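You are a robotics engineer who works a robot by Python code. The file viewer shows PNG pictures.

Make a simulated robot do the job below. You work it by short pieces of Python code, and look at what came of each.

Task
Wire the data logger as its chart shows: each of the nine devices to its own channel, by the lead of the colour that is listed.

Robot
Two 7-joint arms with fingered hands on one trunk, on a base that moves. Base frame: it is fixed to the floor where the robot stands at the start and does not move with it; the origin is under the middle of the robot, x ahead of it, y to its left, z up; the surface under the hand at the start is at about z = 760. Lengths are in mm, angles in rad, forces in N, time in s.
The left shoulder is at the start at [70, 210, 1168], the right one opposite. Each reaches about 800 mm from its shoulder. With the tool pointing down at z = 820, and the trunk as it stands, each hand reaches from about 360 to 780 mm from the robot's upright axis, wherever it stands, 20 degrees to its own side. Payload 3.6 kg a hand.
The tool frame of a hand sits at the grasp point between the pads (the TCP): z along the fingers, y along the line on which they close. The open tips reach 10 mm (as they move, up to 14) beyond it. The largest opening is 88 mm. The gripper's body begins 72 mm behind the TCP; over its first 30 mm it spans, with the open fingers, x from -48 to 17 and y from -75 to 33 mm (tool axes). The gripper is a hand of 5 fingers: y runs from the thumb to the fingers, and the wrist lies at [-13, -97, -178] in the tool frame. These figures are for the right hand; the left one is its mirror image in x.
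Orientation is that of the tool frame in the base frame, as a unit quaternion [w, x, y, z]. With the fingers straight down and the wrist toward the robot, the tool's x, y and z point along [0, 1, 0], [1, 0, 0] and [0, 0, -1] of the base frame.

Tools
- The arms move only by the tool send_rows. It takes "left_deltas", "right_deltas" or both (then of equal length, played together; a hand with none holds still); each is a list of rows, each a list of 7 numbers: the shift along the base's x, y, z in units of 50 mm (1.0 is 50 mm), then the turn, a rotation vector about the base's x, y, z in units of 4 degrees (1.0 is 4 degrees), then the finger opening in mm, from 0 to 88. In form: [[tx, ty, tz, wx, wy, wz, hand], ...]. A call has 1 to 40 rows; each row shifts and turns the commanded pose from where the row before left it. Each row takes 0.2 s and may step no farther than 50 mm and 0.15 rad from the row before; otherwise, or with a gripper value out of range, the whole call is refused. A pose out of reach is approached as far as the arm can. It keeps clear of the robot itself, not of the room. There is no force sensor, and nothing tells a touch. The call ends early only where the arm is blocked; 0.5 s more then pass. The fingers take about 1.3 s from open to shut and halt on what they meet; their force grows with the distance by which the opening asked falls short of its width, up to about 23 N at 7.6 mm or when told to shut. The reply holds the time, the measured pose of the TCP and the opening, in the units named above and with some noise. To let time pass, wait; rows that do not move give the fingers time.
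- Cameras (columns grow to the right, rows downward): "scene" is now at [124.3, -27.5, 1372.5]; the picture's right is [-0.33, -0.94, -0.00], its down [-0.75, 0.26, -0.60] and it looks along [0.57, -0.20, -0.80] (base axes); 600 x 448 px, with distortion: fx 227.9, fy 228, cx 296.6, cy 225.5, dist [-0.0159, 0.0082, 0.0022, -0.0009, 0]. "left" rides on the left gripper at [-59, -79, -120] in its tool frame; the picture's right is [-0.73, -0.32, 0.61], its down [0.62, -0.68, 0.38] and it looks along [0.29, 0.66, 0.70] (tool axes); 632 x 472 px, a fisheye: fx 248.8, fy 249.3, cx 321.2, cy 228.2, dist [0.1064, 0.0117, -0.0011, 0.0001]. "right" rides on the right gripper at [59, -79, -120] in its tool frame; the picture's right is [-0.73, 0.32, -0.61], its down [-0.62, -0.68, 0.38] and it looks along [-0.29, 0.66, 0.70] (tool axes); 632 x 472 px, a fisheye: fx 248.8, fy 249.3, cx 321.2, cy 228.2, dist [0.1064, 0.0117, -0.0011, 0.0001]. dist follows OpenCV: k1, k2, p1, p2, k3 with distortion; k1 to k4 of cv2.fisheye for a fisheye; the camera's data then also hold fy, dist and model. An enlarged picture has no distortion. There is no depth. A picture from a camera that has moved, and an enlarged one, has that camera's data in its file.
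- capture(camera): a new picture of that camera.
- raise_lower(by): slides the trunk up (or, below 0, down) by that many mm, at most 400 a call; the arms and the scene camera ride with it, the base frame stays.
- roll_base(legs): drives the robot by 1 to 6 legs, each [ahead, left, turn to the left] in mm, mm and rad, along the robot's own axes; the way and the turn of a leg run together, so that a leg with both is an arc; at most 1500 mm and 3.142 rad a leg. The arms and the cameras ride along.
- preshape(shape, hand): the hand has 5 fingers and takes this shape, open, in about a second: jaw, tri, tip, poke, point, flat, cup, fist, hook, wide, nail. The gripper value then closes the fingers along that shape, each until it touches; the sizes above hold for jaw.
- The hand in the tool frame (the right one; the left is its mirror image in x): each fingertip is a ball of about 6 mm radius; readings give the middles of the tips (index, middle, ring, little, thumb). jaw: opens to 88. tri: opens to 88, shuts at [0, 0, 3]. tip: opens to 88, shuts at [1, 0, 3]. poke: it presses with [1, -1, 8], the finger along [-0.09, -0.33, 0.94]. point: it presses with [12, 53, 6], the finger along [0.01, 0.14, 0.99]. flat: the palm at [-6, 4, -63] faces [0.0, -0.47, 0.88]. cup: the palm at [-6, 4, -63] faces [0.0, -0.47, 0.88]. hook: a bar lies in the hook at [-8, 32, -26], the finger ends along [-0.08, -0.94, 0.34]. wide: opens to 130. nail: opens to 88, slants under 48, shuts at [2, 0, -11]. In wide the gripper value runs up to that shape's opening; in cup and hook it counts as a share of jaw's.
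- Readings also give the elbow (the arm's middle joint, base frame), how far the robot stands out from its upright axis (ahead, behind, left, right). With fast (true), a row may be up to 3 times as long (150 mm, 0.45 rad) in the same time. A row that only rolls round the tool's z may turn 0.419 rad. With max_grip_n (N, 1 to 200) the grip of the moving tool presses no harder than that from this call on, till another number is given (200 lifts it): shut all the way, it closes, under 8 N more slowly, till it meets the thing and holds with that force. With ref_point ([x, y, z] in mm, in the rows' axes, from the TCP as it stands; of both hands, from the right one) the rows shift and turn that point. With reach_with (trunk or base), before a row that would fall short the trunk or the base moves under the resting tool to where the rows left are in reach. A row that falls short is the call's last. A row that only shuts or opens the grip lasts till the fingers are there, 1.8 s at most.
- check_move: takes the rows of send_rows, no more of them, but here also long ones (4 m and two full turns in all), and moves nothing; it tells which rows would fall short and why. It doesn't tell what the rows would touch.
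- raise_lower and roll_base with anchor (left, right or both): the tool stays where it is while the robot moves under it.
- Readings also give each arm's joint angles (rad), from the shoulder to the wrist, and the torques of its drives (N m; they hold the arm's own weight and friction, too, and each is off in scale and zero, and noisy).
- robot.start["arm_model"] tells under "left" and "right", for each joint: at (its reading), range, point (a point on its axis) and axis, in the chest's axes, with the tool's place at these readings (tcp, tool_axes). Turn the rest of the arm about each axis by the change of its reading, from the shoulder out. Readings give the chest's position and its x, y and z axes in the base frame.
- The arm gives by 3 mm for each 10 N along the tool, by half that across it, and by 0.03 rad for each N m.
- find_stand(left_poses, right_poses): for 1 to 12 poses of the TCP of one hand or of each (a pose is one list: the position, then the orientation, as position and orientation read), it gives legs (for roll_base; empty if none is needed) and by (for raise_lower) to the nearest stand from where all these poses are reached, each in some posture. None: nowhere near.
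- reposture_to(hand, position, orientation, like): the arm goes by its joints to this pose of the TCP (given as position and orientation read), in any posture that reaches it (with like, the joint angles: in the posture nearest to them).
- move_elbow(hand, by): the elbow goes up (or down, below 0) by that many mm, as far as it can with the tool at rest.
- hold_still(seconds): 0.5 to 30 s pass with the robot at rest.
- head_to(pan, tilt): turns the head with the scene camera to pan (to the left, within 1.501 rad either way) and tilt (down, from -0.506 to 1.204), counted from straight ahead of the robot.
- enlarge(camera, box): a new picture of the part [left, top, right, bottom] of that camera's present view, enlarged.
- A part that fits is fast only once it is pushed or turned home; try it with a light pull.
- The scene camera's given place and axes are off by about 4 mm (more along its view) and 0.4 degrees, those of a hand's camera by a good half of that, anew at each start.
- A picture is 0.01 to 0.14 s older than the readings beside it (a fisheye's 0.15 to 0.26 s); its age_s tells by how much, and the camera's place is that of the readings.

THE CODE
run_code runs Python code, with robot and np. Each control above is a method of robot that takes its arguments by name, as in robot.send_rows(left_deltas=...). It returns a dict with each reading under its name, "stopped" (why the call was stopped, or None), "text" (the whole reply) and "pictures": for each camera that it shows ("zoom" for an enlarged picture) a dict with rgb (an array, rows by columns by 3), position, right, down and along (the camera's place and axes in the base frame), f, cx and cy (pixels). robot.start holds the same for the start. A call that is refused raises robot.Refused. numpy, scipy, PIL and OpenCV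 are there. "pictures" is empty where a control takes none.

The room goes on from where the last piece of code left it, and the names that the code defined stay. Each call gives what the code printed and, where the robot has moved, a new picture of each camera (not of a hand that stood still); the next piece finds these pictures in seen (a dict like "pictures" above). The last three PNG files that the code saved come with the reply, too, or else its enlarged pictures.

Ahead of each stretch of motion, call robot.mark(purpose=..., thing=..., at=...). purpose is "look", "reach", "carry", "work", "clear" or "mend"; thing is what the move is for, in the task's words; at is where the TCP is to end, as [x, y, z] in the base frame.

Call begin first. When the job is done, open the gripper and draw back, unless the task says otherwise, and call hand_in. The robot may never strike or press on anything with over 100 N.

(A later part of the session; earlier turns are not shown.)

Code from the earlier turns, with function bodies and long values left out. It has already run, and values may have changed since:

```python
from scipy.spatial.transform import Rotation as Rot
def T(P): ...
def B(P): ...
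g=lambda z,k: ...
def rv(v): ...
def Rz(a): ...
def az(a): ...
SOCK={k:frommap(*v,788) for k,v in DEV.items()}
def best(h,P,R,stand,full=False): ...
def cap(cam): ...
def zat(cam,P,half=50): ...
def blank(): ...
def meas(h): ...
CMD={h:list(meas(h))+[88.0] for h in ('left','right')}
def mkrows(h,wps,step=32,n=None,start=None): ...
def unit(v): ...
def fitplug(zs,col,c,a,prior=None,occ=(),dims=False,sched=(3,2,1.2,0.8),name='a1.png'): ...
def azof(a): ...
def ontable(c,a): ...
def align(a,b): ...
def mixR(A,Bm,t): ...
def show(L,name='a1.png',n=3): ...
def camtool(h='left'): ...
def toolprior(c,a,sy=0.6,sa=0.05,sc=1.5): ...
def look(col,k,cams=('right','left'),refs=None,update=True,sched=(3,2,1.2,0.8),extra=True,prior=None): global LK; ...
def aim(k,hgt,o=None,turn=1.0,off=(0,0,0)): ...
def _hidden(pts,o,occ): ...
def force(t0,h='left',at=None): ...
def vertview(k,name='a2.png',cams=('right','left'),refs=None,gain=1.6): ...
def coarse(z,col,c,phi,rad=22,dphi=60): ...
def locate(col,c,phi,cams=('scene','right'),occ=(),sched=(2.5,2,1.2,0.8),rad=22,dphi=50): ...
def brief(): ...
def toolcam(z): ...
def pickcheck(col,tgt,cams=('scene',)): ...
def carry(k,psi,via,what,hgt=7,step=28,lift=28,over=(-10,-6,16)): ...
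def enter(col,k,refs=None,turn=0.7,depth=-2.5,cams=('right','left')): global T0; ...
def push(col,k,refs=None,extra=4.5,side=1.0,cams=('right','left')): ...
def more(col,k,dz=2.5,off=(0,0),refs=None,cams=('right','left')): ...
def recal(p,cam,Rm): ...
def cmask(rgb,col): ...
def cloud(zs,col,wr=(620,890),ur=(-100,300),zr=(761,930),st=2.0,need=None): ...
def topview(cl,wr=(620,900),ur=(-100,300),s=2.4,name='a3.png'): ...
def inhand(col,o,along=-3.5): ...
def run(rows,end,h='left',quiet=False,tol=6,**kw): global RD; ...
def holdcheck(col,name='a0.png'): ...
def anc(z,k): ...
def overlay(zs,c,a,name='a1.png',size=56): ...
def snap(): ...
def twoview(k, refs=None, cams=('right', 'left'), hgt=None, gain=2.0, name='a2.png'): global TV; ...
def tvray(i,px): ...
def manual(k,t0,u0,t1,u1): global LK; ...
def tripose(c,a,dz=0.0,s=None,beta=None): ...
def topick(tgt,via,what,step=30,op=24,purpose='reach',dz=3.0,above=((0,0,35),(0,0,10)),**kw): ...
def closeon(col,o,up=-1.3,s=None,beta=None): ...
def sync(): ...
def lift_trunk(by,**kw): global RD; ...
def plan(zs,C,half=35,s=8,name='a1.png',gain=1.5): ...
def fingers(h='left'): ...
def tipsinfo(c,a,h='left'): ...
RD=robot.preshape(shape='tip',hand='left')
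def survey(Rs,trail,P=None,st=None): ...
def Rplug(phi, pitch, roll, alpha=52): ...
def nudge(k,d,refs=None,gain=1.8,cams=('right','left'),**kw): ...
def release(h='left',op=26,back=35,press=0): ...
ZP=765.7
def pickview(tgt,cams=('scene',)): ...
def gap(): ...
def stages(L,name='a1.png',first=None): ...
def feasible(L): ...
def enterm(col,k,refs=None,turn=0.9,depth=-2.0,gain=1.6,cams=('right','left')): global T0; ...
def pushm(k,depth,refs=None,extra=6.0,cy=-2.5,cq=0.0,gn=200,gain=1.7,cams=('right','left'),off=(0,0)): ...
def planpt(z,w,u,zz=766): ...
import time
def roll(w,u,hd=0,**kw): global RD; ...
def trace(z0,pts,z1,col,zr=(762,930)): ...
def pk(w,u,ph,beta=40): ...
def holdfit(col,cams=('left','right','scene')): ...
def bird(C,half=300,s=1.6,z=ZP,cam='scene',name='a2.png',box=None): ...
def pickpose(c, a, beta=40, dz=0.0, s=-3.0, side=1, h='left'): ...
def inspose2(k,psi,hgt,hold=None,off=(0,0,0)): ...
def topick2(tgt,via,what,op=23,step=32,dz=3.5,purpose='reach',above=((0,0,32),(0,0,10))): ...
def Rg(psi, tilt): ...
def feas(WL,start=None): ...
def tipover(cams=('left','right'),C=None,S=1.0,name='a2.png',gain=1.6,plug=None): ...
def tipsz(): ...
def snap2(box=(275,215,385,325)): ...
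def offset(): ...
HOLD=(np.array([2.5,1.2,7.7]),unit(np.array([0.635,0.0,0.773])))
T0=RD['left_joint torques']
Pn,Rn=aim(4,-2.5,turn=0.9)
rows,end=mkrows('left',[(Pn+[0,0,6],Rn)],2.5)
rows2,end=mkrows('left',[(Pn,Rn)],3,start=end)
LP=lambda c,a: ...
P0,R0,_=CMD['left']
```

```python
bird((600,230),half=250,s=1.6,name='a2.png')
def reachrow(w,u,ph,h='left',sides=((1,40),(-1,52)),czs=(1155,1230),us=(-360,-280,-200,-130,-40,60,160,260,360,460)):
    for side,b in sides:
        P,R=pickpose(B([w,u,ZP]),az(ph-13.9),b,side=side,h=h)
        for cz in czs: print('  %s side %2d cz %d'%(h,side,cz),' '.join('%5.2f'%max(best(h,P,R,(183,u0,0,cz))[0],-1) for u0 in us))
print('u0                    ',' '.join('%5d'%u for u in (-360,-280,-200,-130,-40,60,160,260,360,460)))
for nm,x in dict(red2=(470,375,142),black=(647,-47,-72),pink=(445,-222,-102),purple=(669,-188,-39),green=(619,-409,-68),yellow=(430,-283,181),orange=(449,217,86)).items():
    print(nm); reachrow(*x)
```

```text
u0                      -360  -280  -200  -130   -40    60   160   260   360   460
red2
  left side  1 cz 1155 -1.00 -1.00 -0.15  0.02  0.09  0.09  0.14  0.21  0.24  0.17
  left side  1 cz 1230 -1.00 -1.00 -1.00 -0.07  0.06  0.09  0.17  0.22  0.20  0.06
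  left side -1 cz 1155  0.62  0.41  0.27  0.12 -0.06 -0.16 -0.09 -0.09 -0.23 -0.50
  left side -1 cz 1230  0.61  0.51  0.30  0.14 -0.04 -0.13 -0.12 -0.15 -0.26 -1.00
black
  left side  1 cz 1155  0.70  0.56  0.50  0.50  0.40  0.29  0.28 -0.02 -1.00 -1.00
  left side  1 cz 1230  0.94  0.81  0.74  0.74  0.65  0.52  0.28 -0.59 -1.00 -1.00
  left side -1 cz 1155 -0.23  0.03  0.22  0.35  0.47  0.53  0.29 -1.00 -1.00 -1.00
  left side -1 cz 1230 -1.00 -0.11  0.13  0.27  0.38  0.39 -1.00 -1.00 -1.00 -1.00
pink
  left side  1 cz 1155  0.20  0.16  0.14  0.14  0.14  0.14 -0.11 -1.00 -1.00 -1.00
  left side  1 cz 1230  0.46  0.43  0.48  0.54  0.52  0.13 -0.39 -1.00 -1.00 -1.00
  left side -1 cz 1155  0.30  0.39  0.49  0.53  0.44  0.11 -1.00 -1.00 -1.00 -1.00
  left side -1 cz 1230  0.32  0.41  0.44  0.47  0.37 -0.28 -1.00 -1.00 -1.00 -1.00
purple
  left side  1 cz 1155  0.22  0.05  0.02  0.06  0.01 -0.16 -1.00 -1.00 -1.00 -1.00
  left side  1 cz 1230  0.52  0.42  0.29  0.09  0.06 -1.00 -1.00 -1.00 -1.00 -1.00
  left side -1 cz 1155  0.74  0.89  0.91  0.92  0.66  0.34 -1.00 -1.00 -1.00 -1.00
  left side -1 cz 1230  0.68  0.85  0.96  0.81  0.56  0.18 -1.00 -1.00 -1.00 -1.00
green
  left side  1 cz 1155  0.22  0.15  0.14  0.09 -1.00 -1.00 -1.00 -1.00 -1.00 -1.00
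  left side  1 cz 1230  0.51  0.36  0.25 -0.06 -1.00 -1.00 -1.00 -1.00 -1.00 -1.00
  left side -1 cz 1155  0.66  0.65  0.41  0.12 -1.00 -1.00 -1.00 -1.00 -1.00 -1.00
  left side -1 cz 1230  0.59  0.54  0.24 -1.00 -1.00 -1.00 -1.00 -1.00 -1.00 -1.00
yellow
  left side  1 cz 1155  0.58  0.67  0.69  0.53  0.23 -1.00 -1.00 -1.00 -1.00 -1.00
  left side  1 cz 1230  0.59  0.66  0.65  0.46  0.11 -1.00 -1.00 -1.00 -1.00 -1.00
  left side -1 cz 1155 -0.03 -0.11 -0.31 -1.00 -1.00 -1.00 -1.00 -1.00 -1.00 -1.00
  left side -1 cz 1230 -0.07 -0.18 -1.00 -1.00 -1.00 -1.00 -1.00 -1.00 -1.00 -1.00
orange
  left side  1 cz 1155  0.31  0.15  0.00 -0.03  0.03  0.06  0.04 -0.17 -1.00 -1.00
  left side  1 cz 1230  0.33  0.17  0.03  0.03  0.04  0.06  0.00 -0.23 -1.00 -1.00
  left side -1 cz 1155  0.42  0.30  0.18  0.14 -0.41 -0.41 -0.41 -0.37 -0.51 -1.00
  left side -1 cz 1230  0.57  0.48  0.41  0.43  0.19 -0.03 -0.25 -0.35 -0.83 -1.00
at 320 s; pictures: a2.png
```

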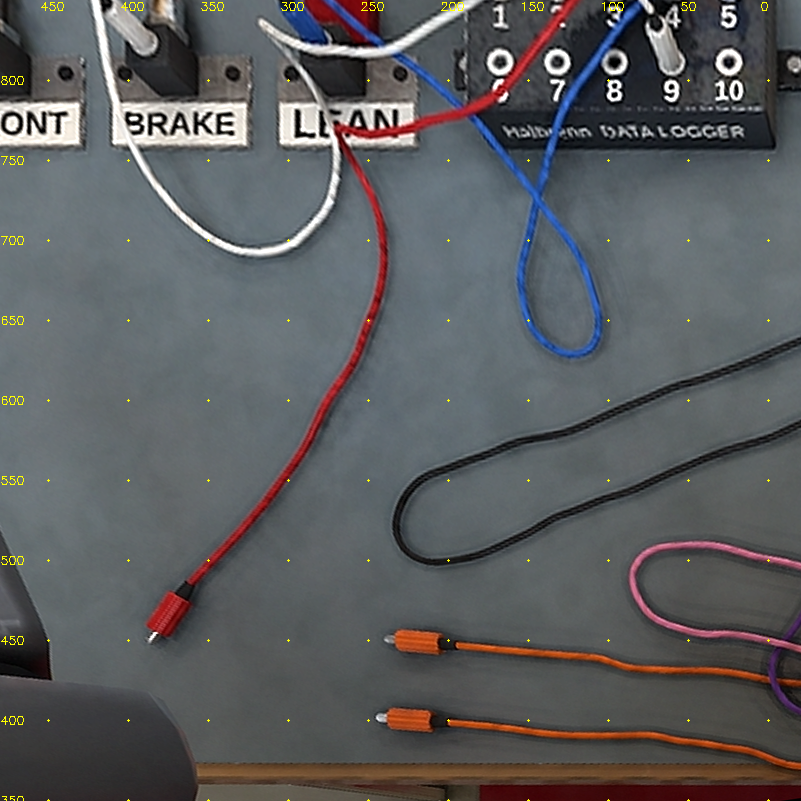

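```python
C=B([640,-50,ZP]); cap('scene'); cap('right'); zs=[zat('scene',C),zat('right',C,40)]
plan(zs,C,half=45,s=6,gain=2.2,name='a2.png')
o=fitplug(zs,'black',B([647,-47,ZP]),az(-72-13.9),prior=ontable,sched=(3,2,1.2,0.8)); print(T(o['c']),azof(o['a'])+13.9,o['n'],o['inl'])
```

```text
[645.4 -47.1 766.7] -70.83627757423214 63 1.0
at 320 s; pictures: a2.png, a1.png
```

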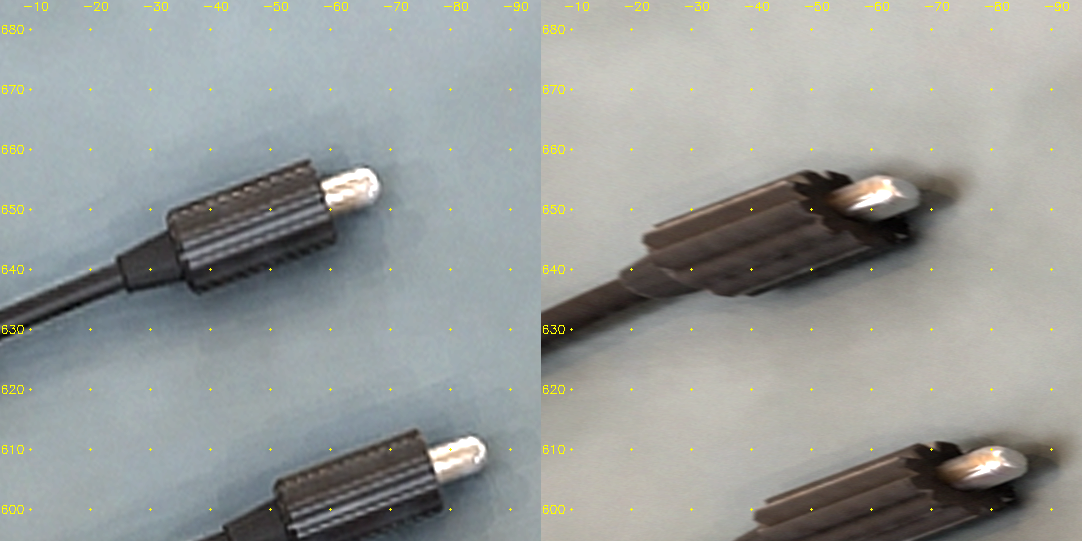

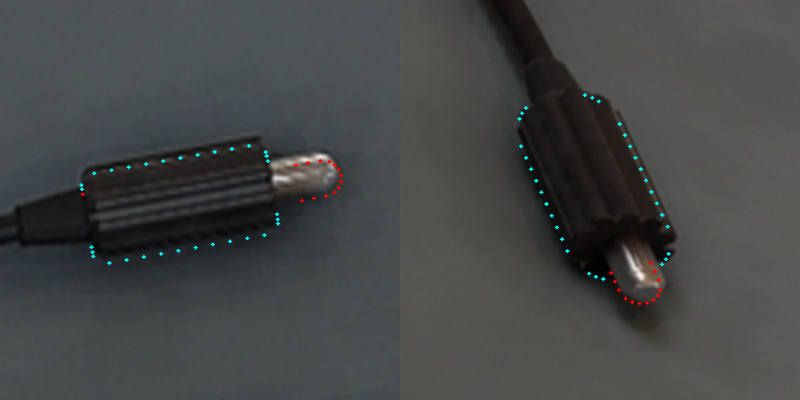

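```python
tgt=dict(c=B([646.8,-47,ZP]),a=az(-71-13.9)); PK=dict(beta=48,side=-1,s=-2.5)
P,R=meas('left'); Pp,Rp=pickpose(tgt['c'],tgt['a'],dz=3,**PK)
Pb=P+R@np.array([0,-6,-40.])
def roll_mid(Ra,Rb,t,sgn):
    # turn about the tool's z in a given sense, the z axis itself going the short way
    A=align(Ra[:,2],Rb[:,2]); Rt=A@Ra; ang=np.arctan2(Rb[:,0]@Rt[:,1],Rb[:,0]@Rt[:,0])
    if ang*sgn<0: ang+=sgn*2*np.pi
    return rv(t*Rot.from_matrix(A).as_rotvec())@Ra@rv(np.array([0,0,ang*t]))
via=[(Pb,R,22),(B([800,85,895]),roll_mid(R,Rp,0.15,1),22),(B([735,30,910]),roll_mid(R,Rp,0.5,1),22),(B([670,-30,865]),roll_mid(R,Rp,0.85,1),22)]
print([round(azof(v[1][:,1])+13.9) for v in via])
WL=via+[(Pp+[0,0,32],Rp,22),(Pp,Rp,22)]; print(feas(WL),len(mkrows('left',WL,34)[0]))
H=(np.array([2.5,1.2,7]),unit(np.array([0.65,0.0,0.76]))); Pi,Ri=inspose2(3,8,9,H)
print(feas(WL+[(Pp+[0,0,30],Rp),(B([690,-20,860]),Rg(-115,45)),(B([770,45,915]),mixR(Rg(-115,45),Ri,0.6)),(Pi+[0,0,45],Ri),(Pi-[0,0,20],Ri)]))
```

```text
[10, -10, -72, -143]
(True, 'every row is in reach') 32
(True, 'every row is in reach')
at 320 s; pictures: scene
```

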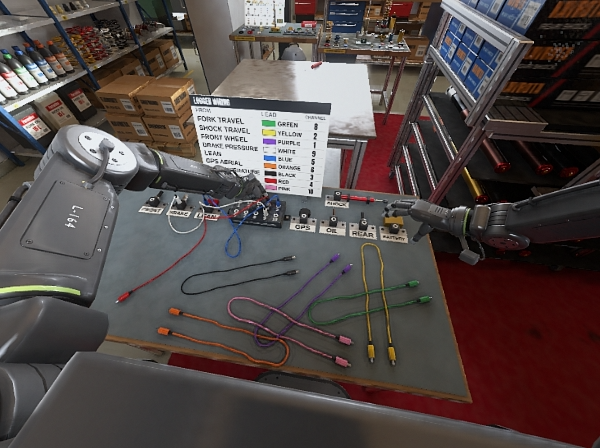

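```python
release(op=21,press=1.5)
topick2(tgt,via,'black lead, first plug',op=22,step=34)
time.sleep(0.3); pickview(tgt,cams=('right','scene'))
cap('scene');cap('right'); C=SOCK[4]+[0,0,20]; show([g(zat('right',C,28),1.5),g(zat('scene',C,50),1.5)],'a2.png')
```

```text
F [ -0.4   0.2 -14.5]
left T [644.4 -42.  771.9] err(T) [-1.4  0.5  0.8] rot [-2.1 -0.  -5.4] grip 21.3 q [1.04, 0.7, -1.56, 1.31, -0.79, 1.17, 0.23] t 328.7 chest z 1159.2 
index along -3.3 across -18.0 up 3.9; thumb along -3.2 across 17.6 up 4.1
at 329 s; pictures: scene, left, a1.png, a2.png
```

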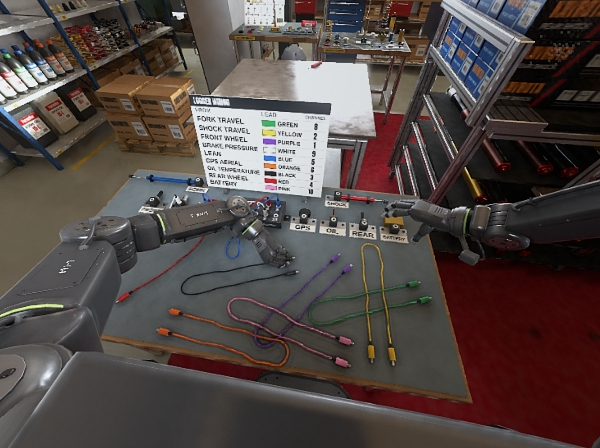

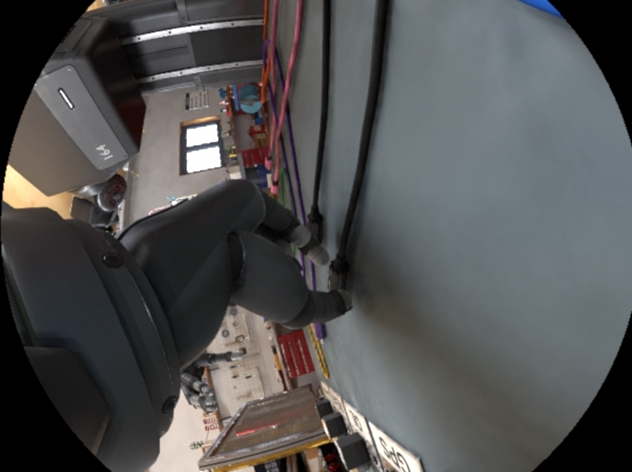

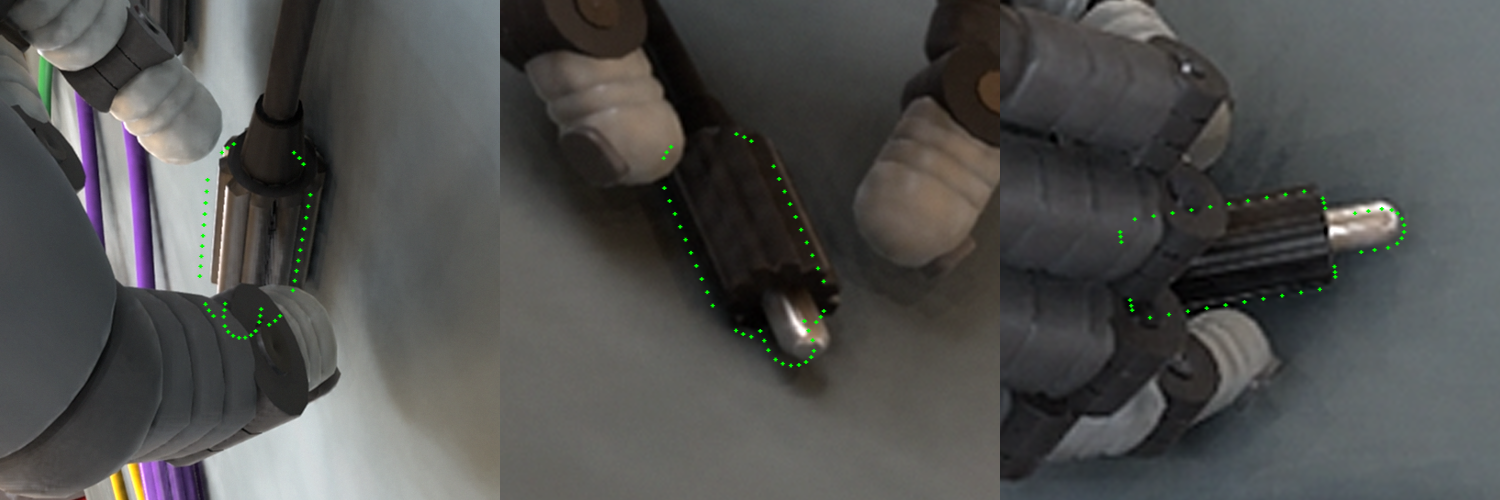

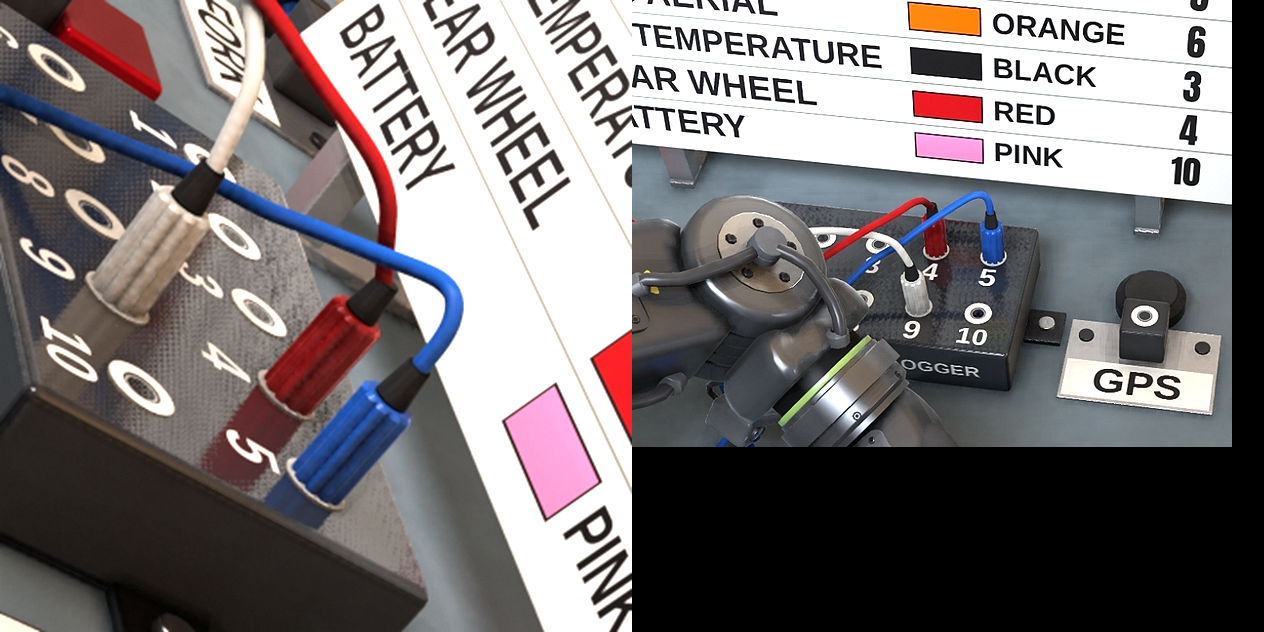

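```python
def grasp(tgt,what,to,up=-3.0,gn=15,lift=22,lead=(0,0)):
    t0=RD['left_joint torques']; P,R=meas('left'); Pn,Rn=pickpose(tgt['c'],tgt['a'],dz=up,**PK); D=Rz((azof(Rn[:,1])-azof(R[:,1])+180)%360-180)
    Pc=CMD['left'][0]+Pn-P; Pc[2]=Pn[2]
    rows,e=mkrows('left',[(Pc,D@CMD['left'][1],22)],3.5); run(rows,e,quiet=True,tol=9); F=force(t0)[0]; print('down',tipsz(),F)
    if F[2]>-4: rows,e=mkrows('left',[(e[0]-[0,0,1.8],None,22)],3.5); run(rows,e,quiet=True,tol=9); print('down',tipsz(),force(t0)[0])
    e=(e[0],e[1],0.)
    run([[0,0,0,0,0,0,0.]],e,max_grip_n=6,quiet=True,tol=9); print('6N  ',tipsz(),force(t0)[0],round(gap(),1))
    run([[0,0,0,0,0,0,0.]]*2,e,max_grip_n=gn,quiet=True,tol=9); print('firm',tipsz(),force(t0)[0],round(gap(),1))
    robot.mark(purpose='carry',thing=what,at=[float(x) for x in SOCK[to]+[0,0,30]])
    rows,e=mkrows('left',[(e[0]+B([lead[0],lead[1],lift]),None)],9); run(rows,e,quiet=True); print('lift',tipsz(),round(gap(),1))
    global HOLD
    b=np.radians(PK['beta']); a=np.array([-PK['side']*np.cos(b),0,np.sin(b)]); ft=np.array(RD['left_fingertips']); d=np.array([PK['side']*a[2],0,abs(a[0])])
    HOLD=((ft[0]+ft[4])/2-PK['s']*a+1.0*d,a); time.sleep(0.25)
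tgt=dict(c=B([647.3,-47,ZP]),a=az(-71-13.9))
grasp(tgt,'black plug to channel 3',3)
P,R=meas('left'); tipover(('left','right','scene'),plug=(P+R@HOLD[0],R@HOLD[1]),gain=2.0)
```

```text
down TCPz 768.7 cmd 764.6 idx 766.5 thb 768.3  [-0.2, 17.3, 3.2] [1.2, -18.7, 1.9] [ 0.9 -0.7 -7.6]
6N   TCPz 769.2 cmd 764.6 idx 766.6 thb 767.1  [0.4, 14.1, 4.4] [-0.2, -11.2, 2.8] [  3.8  -0.8 -10.1] 25.3
firm TCPz 769.3 cmd 764.6 idx 765.9 thb 767.9  [0.0, 11.0, 5.2] [-0.2, -8.3, 1.9] [  4.3   0.7 -10.5] 19.3
lift TCPz 786.8 cmd 786.6 idx 783.1 thb 784.4  [-0.9, 7.8, 4.5] [-0.3, -11.1, 3.2] 18.9
at 334 s; pictures: scene, left, a2.png
```

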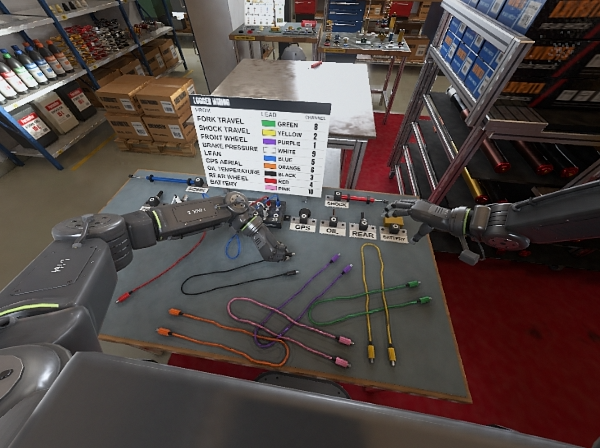

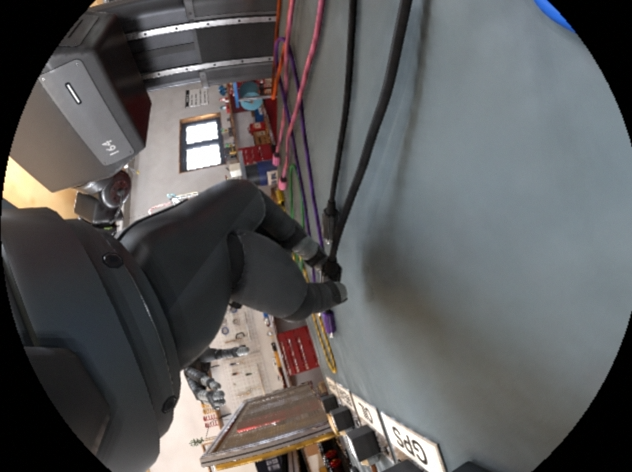

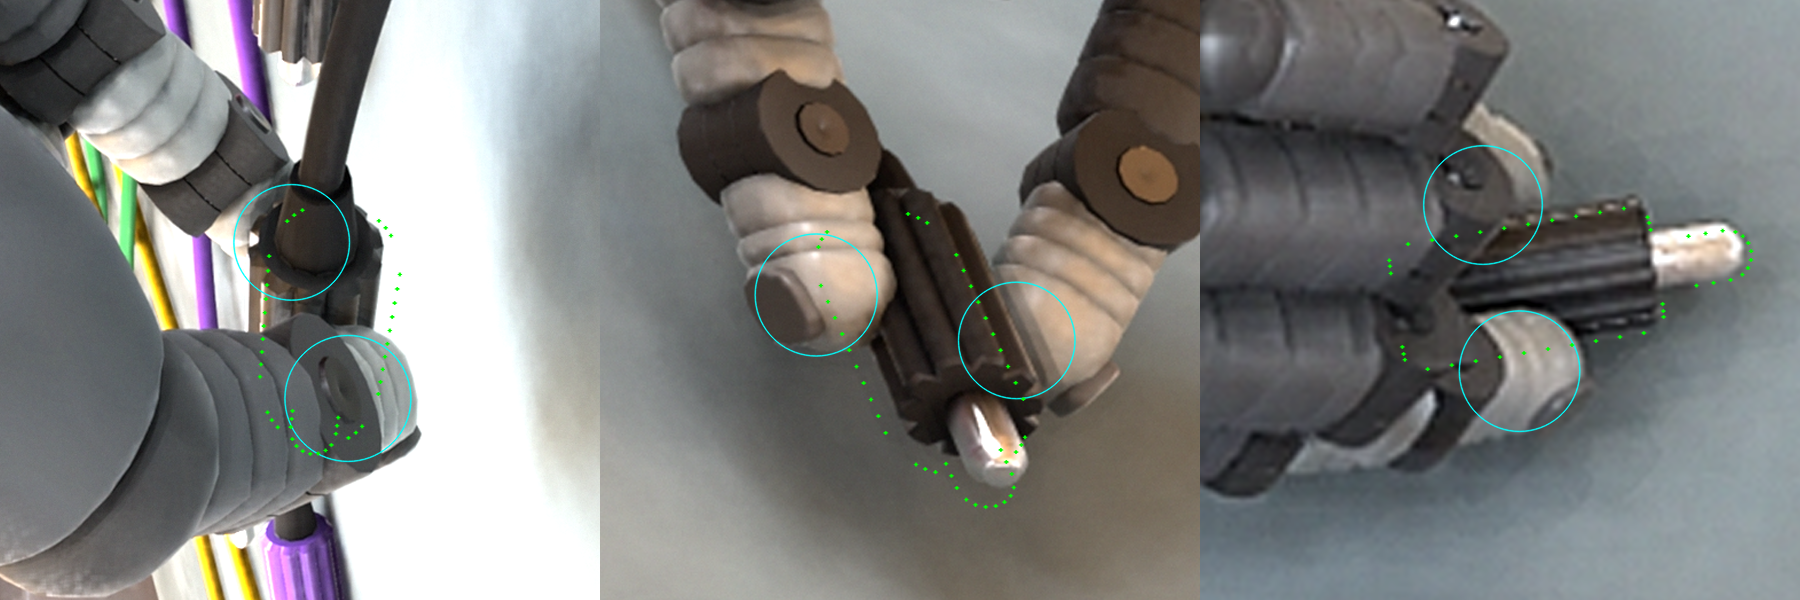

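```python
Pi,Ri=inspose2(3,8,9); P0,R0,_=CMD['left']; Rm=Rg(-115,45)
WL=[(P0+B([8,4,35]),mixR(R0,Rm,0.2)),(B([690,-20,870]),Rm),(B([770,45,918]),mixR(Rm,Ri,0.6)),(B([815,78,912]),mixR(Rm,Ri,0.93)),(Pi+B([2,0,45]),Ri)]
print(feas(WL+[(Pi,Ri)]))
if feas(WL+[(Pi,Ri)])[0]:
    rows,e=mkrows('left',WL,28); run(rows,e); print(tipsz(),gap()); time.sleep(0.3)
    o=holdfit('black',('left','right','scene')); offset()
    cap('scene');cap('right'); C=SOCK[3]+[0,0,35]; show([g(zat('right',C,28),1.5),g(zat('scene',C,50),1.5)],'a2.png')
```

```text
(True, 'every row is in reach')
left T [834.5  90.3 874.7] err(T) [-0.4  0.9 -0.8] rot [1.8 1.6 0.8] grip 2.8 q [1.67, 0.81, -2.28, 1.34, -0.09, 0.13, 2.8] t 341.5 chest z 1156.5 
TCPz 874.7 cmd 875.5 idx 871.2 thb 873.5  [0.0, 9.0, 4.7] [0.0, -9.9, 1.7] 18.9
hold c [0.6 0.2 4.1] a [68.2 -0.1 73.1] alpha -43.0
53 1.0
offset out 0.1  along -1.0  y 0.8 gap 18.9
at 341 s; pictures: scene, left, a1.png, a2.png
```

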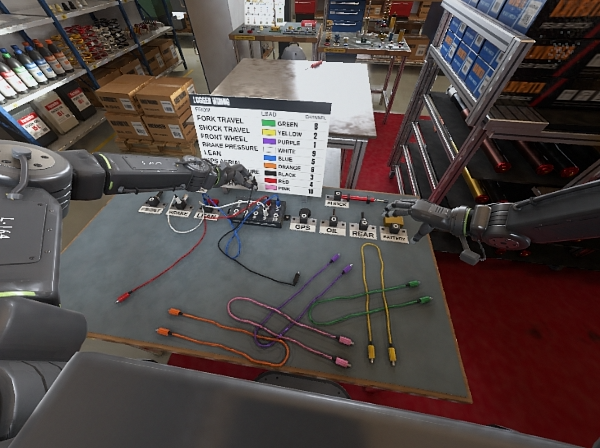

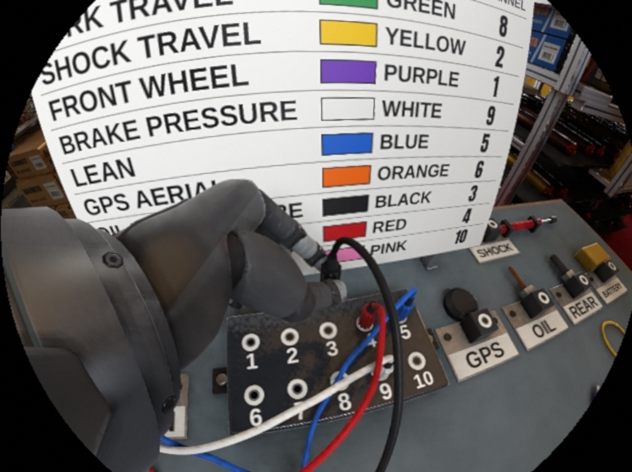

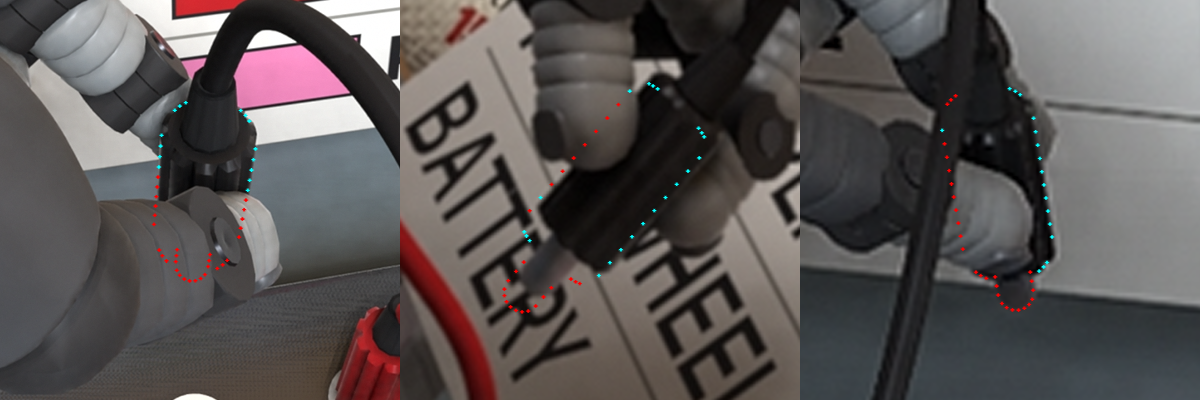

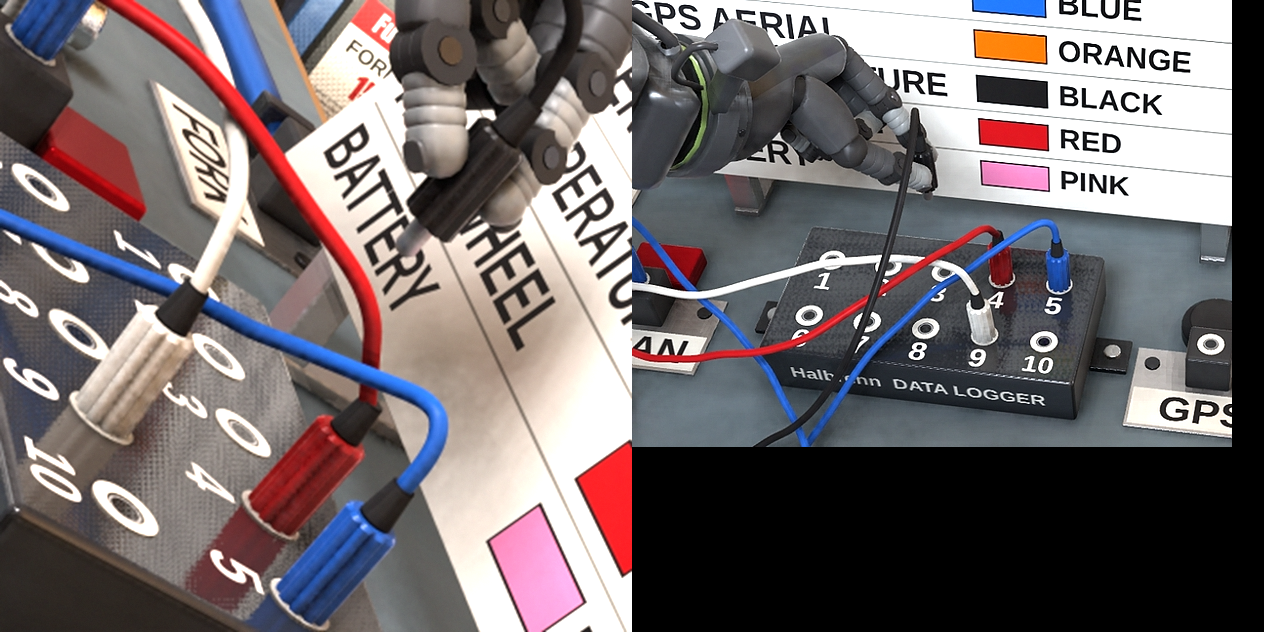

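```python
Pi,Ri=inspose2(3,8,6); 
WL=[(Pi+B([0.5,-1,20]),Ri),(Pi+B([0,-1.2,0]),Ri)]
rows,e=mkrows('left',WL,10); run(rows,e); print(tipsz(),gap()); time.sleep(0.4)
o=look('black',3,cams=('right','left','scene'),refs=[10,2,8,'GPS'],prior=lambda c,a:toolprior(c,a,sa=0.06,sc=1.2)); offset()
twoview(3,refs=[10,2,8,'GPS'],cams=('right','scene'),gain=1.7)
```

```text
left T [831.   85.8 827.3] err(T) [-0.3 -0.5  1.4] rot [ 0.9 -2.  -2.2] grip 2.2 q [1.44, 0.81, -2.08, 1.25, -0.09, 0.12, 2.67] t 343.2 chest z 1156.5 
TCPz 827.3 cmd 825.9 idx 823.9 thb 826.9  [0.0, 9.0, 4.7] [-1.0, -10.9, 1.4] 19.9
right ring (3, array([-0.5, -0.4, -1.6]), np.float64(7.78)); left ring (10, array([1.2, 0.3, 0.1]), np.float64(7.56)); scene ring (10, array([ 0.1, -0.2,  0. ]), np.float64(7.68)); 
hold c [ 1.2 -0.3  4.9] a [68.  -0.9 73.4] alpha -42.8
tip-sock [-0.9 -1.9  6.4] tilt% [-0.6 -0.3] n 55 1.0
offset out -0.1  along -2.5  y 1.1 gap 19.9
right (3, array([-0.3, -0.5, -1.7])) scene (10, array([-0. , -0.3, -0.1]))
at 343 s; pictures: scene, left, a1.png, a2.png
```

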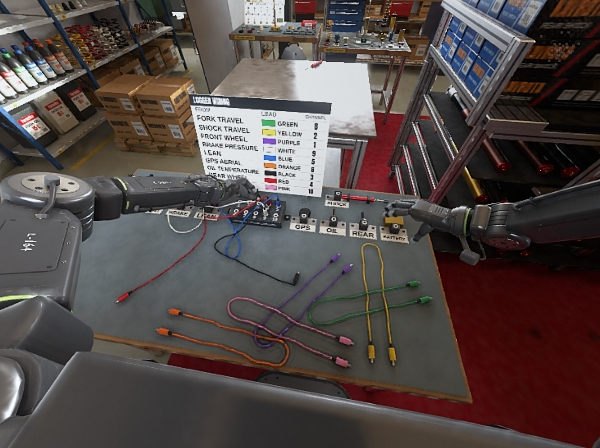

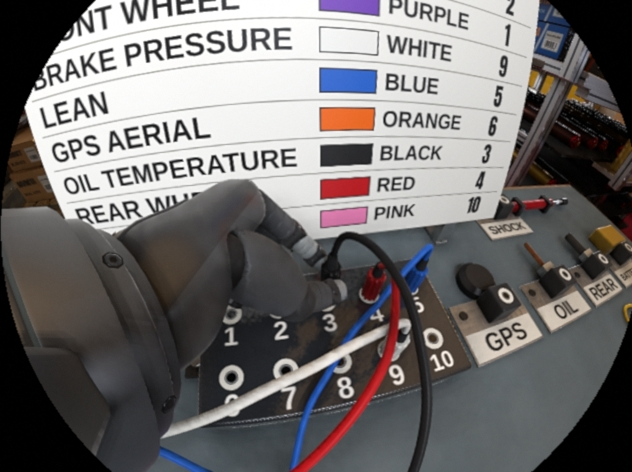

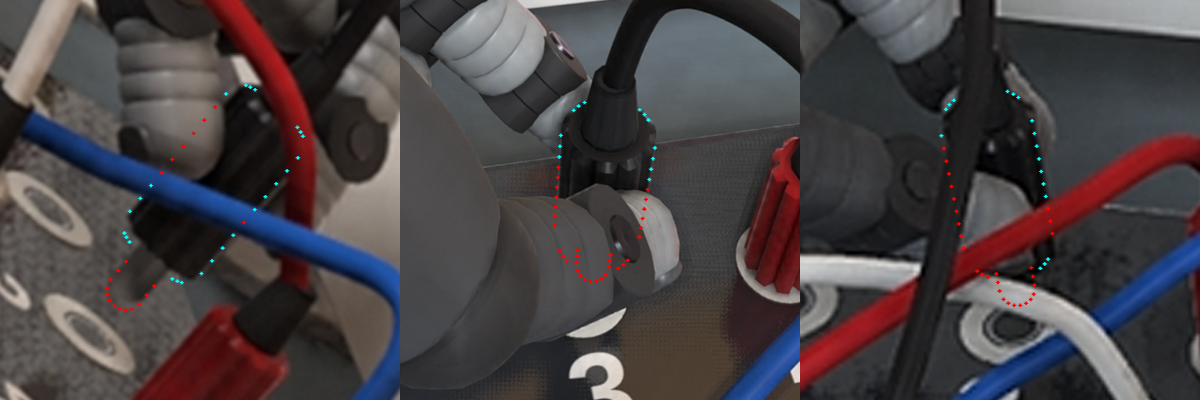

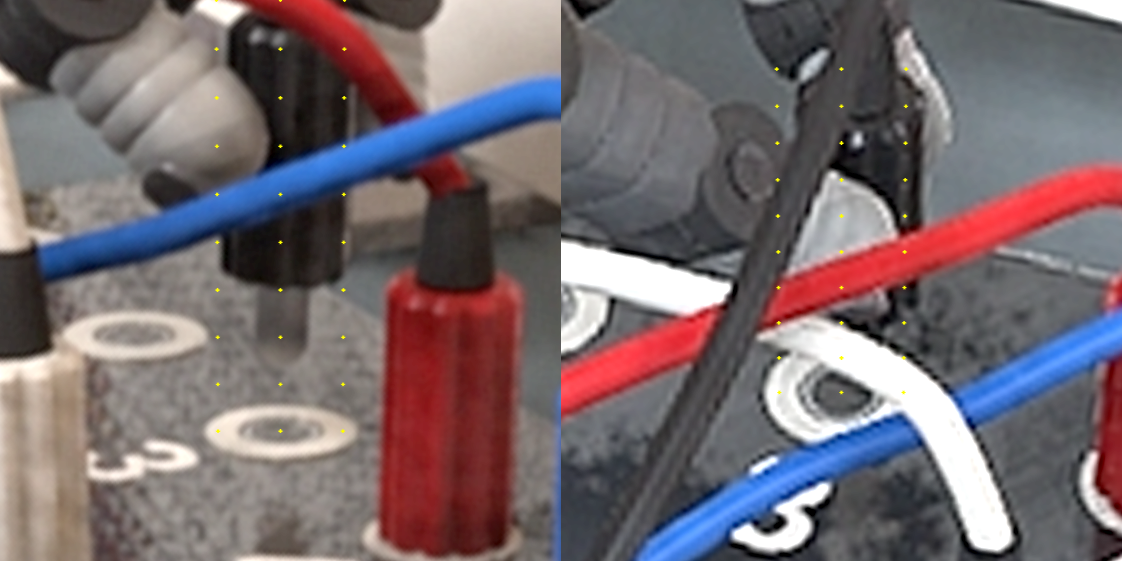

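```python
def enter2(col,k,refs,depth=-2.8,turn=0.9,cams=('right','left','scene'),tv=('right','scene'),gain=1.6,fit=True):
    global T0
    T0=RD['left_joint torques']; Pn,Rn=aim(k,depth,turn=turn); h=(LK['tip']-SOCK[k])[2]
    robot.mark(purpose='work',thing=f'{col} plug into '+(k if isinstance(k,str) else f'channel {k}'),at=[float(x) for x in Pn-[0,0,7]])
    rows,end=mkrows('left',[(Pn+[0,0,min(h,3.2)-depth],Rn)],3); rows2,end=mkrows('left',[(Pn,Rn)],3.1,start=end); run(rows+rows2,end); print(force(T0)[0],tipsz()); time.sleep(0.4)
    if fit: look(col,k,cams=cams,refs=refs,prior=lambda c,a:toolprior(c,a,sa=0.08,sc=1.5))
    twoview(k,refs=refs,cams=tv,gain=gain)
LK['tip']=SOCK[3]+B([-0.7,-1.7,7.0]); RF=[10,2,8,'GPS']
enter2('black',3,RF)
```

```text
left T [830.8  89.  817.8] err(T) [-1.1  1.   1.7] rot [-0.2  1.5  0.3] grip 2.4 q [1.39, 0.8, -2.04, 1.22, -0.09, 0.14, 2.65] t 344.6 chest z 1156.5 
[ 0.  -0.4 -3.8] TCPz 817.8 cmd 816.1 idx 814.7 thb 816.4  [-0.7, 10.3, 5.0] [-0.7, -8.3, 2.5]
right ring (10, array([-0.6, -0.4, -1.6]), np.float64(7.87)); left ring (10, array([0.6, 0.2, 0. ]), np.float64(7.63)); scene ring (10, array([-0. , -0.2, -0.1]), np.float64(7.67)); 
hold c [0.2 1.4 5.3] a [68.2 -3.  73.1] alpha -43.0
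tip-sock [ 0.3  0.4 -2.7] tilt% [-2.4 -0.2] n 53 1.0
right (10, array([-0.5, -0.5, -1.6])) scene (10, array([-0.1, -0.3, -0.2]))
at 345 s; pictures: scene, left, a1.png, a2.png
```

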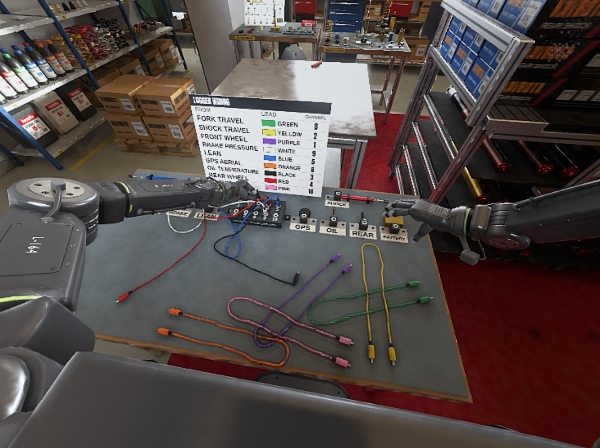

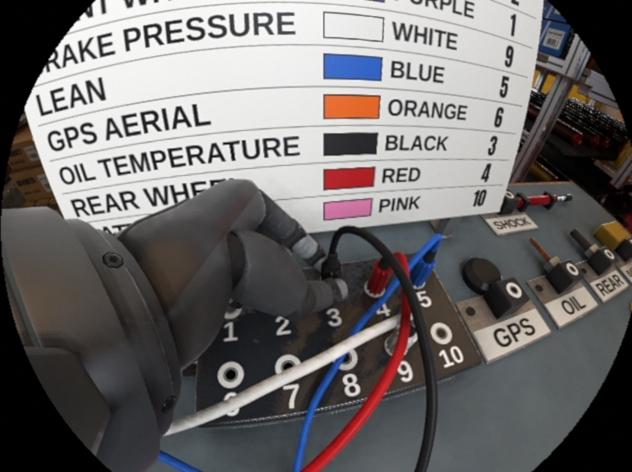

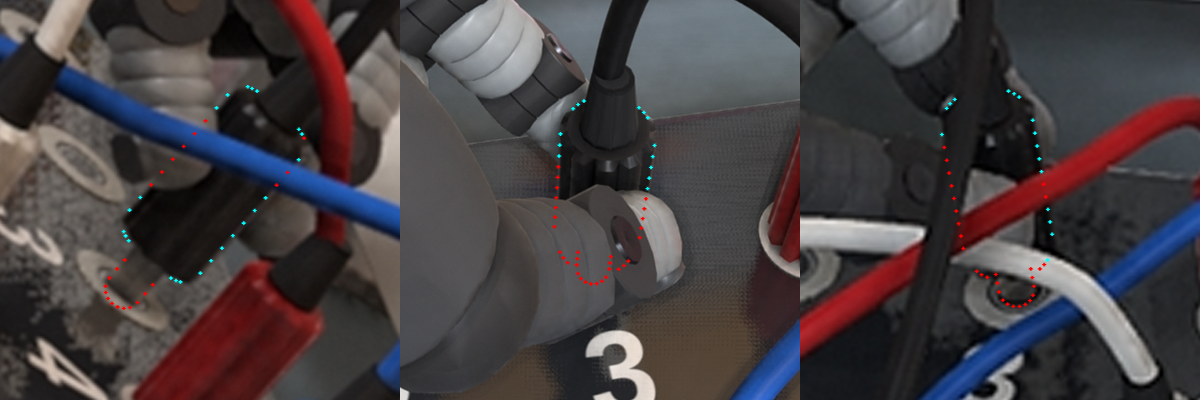

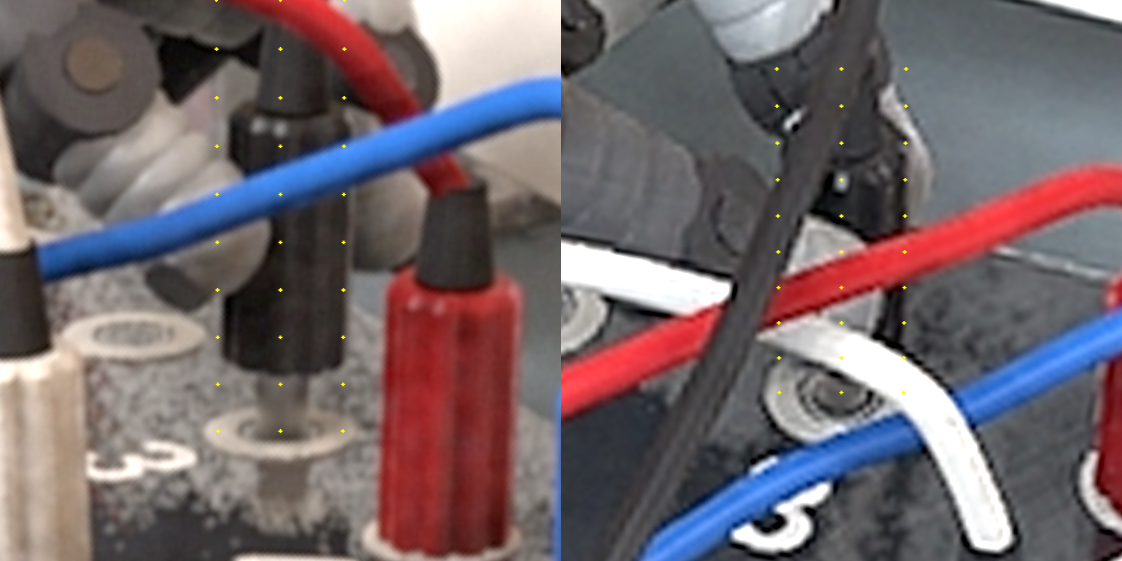

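```python
pushm(3,2.3,refs=RF,extra=5.0,cy=0.0,gn=15,gain=1.7,cams=('right','scene'))
```

```text
left T [831.6  88.4 812.5] err(T) [-0.2  0.4  8.7] rot [-5.4 -2.2  1.7] grip 1.6 q [1.35, 0.79, -2.0, 1.19, -0.09, 0.15, 2.62] t 346.0 chest z 1156.3 
F [ -2.5   0.8 -15.8] [-0.8, 8.7, 4.6] [-3.0, -9.5, 1.8]
right (10, array([-0.3, -0.8, -2.1])) scene (10, array([-0. , -0.3, -0.1]))
at 346 s; pictures: scene, left, a2.png
```

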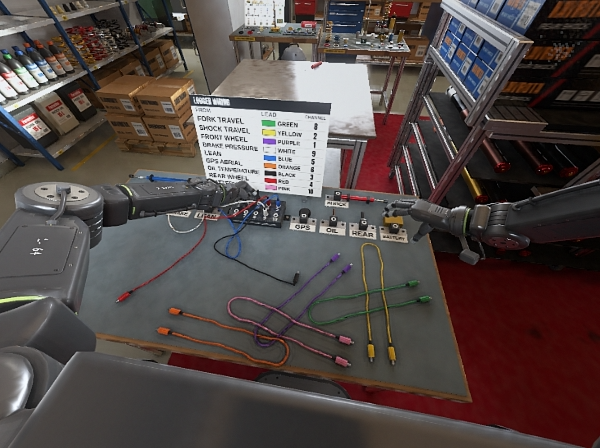

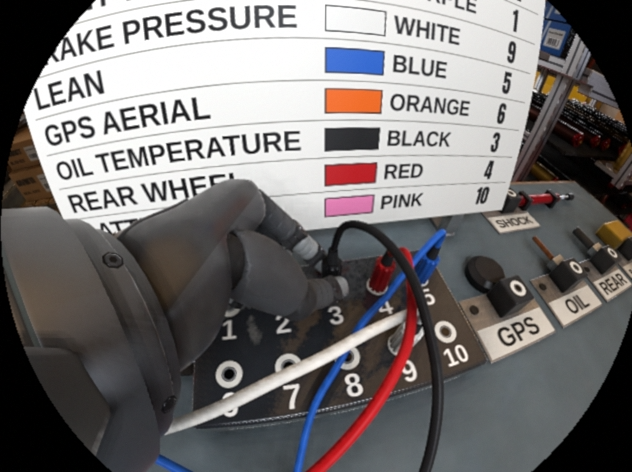

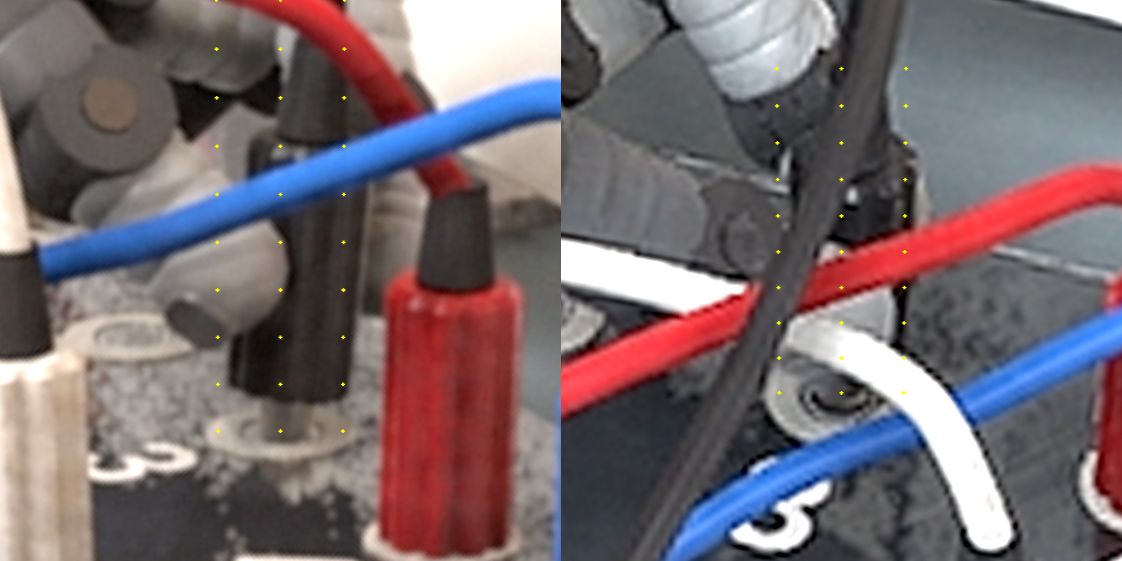

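```python
nudge(3,[-3.2,0.2,0.0],refs=RF,gain=1.7,cams=('right','scene'),max_grip_n=15)
```

```text
left T [829.5  88.2 808.3] err(T) [ 0.9 -0.   4.5] rot [-2.3 -2.8  0.5] grip 2.9 q [1.35, 0.8, -1.99, 1.2, -0.09, 0.14, 2.62] t 346.8 chest z 1156.9 
F [ -3.9   1.  -10.1] [0.7, 10.0, 5.5] [-1.4, -9.1, 2.4]
right (10, array([-1.3,  0.4, -0.5])) scene (10, array([-0. , -0.4, -0.1]))
at 347 s; pictures: scene, left, a2.png
```

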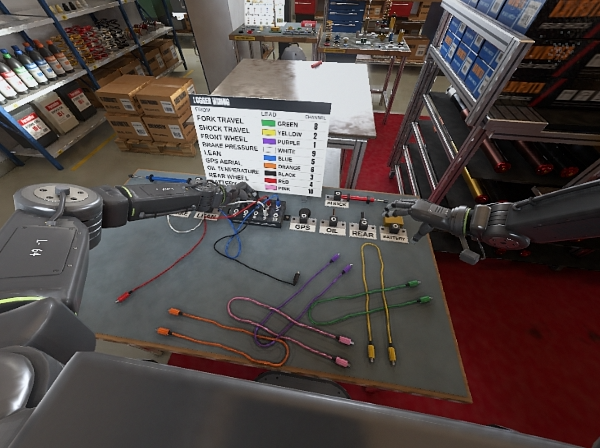

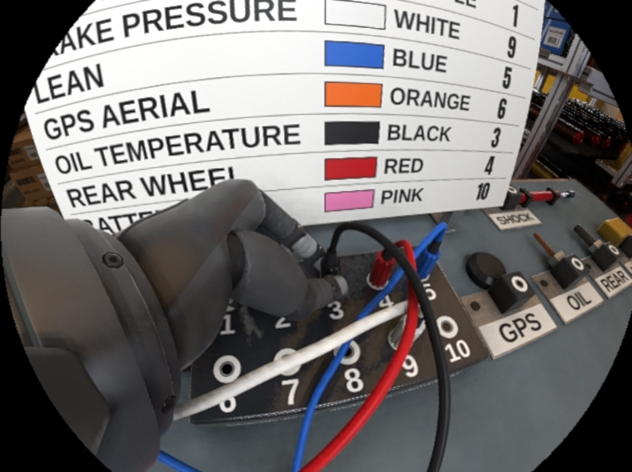

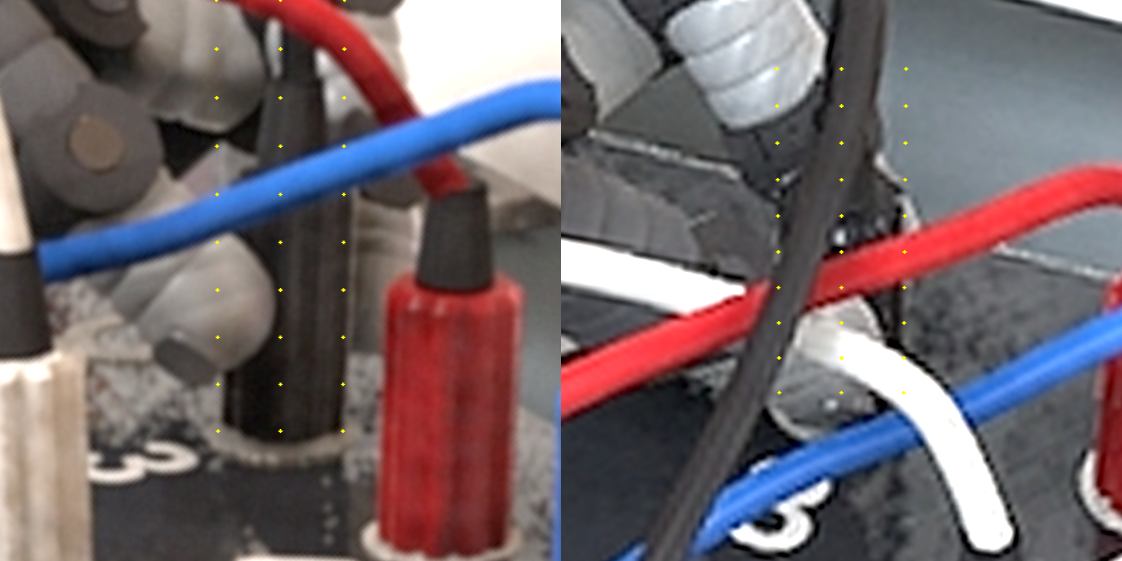

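```python
nudge(3,[-0.9,0,-3.2],refs=RF,gain=1.7,cams=('right','scene'),max_grip_n=15)
bird((580,-100),half=300,s=1.5,name='a1.png')
```

```text
left T [829.   89.1 807.9] err(T) [1.2 0.9 7.3] rot [-3.7 -4.1  1. ] grip 2.1 q [1.34, 0.8, -1.99, 1.2, -0.09, 0.14, 2.62] t 347.4 chest z 1157.6 
F [ -3.7   0.8 -12.9] [-0.6, 10.5, 5.9] [-0.7, -8.0, 1.6]
right (10, array([-0.3, -0.9, -2.3])) scene (10, array([-0. , -0.3, -0.1]))
at 348 s; pictures: scene, a2.png, a1.png
```

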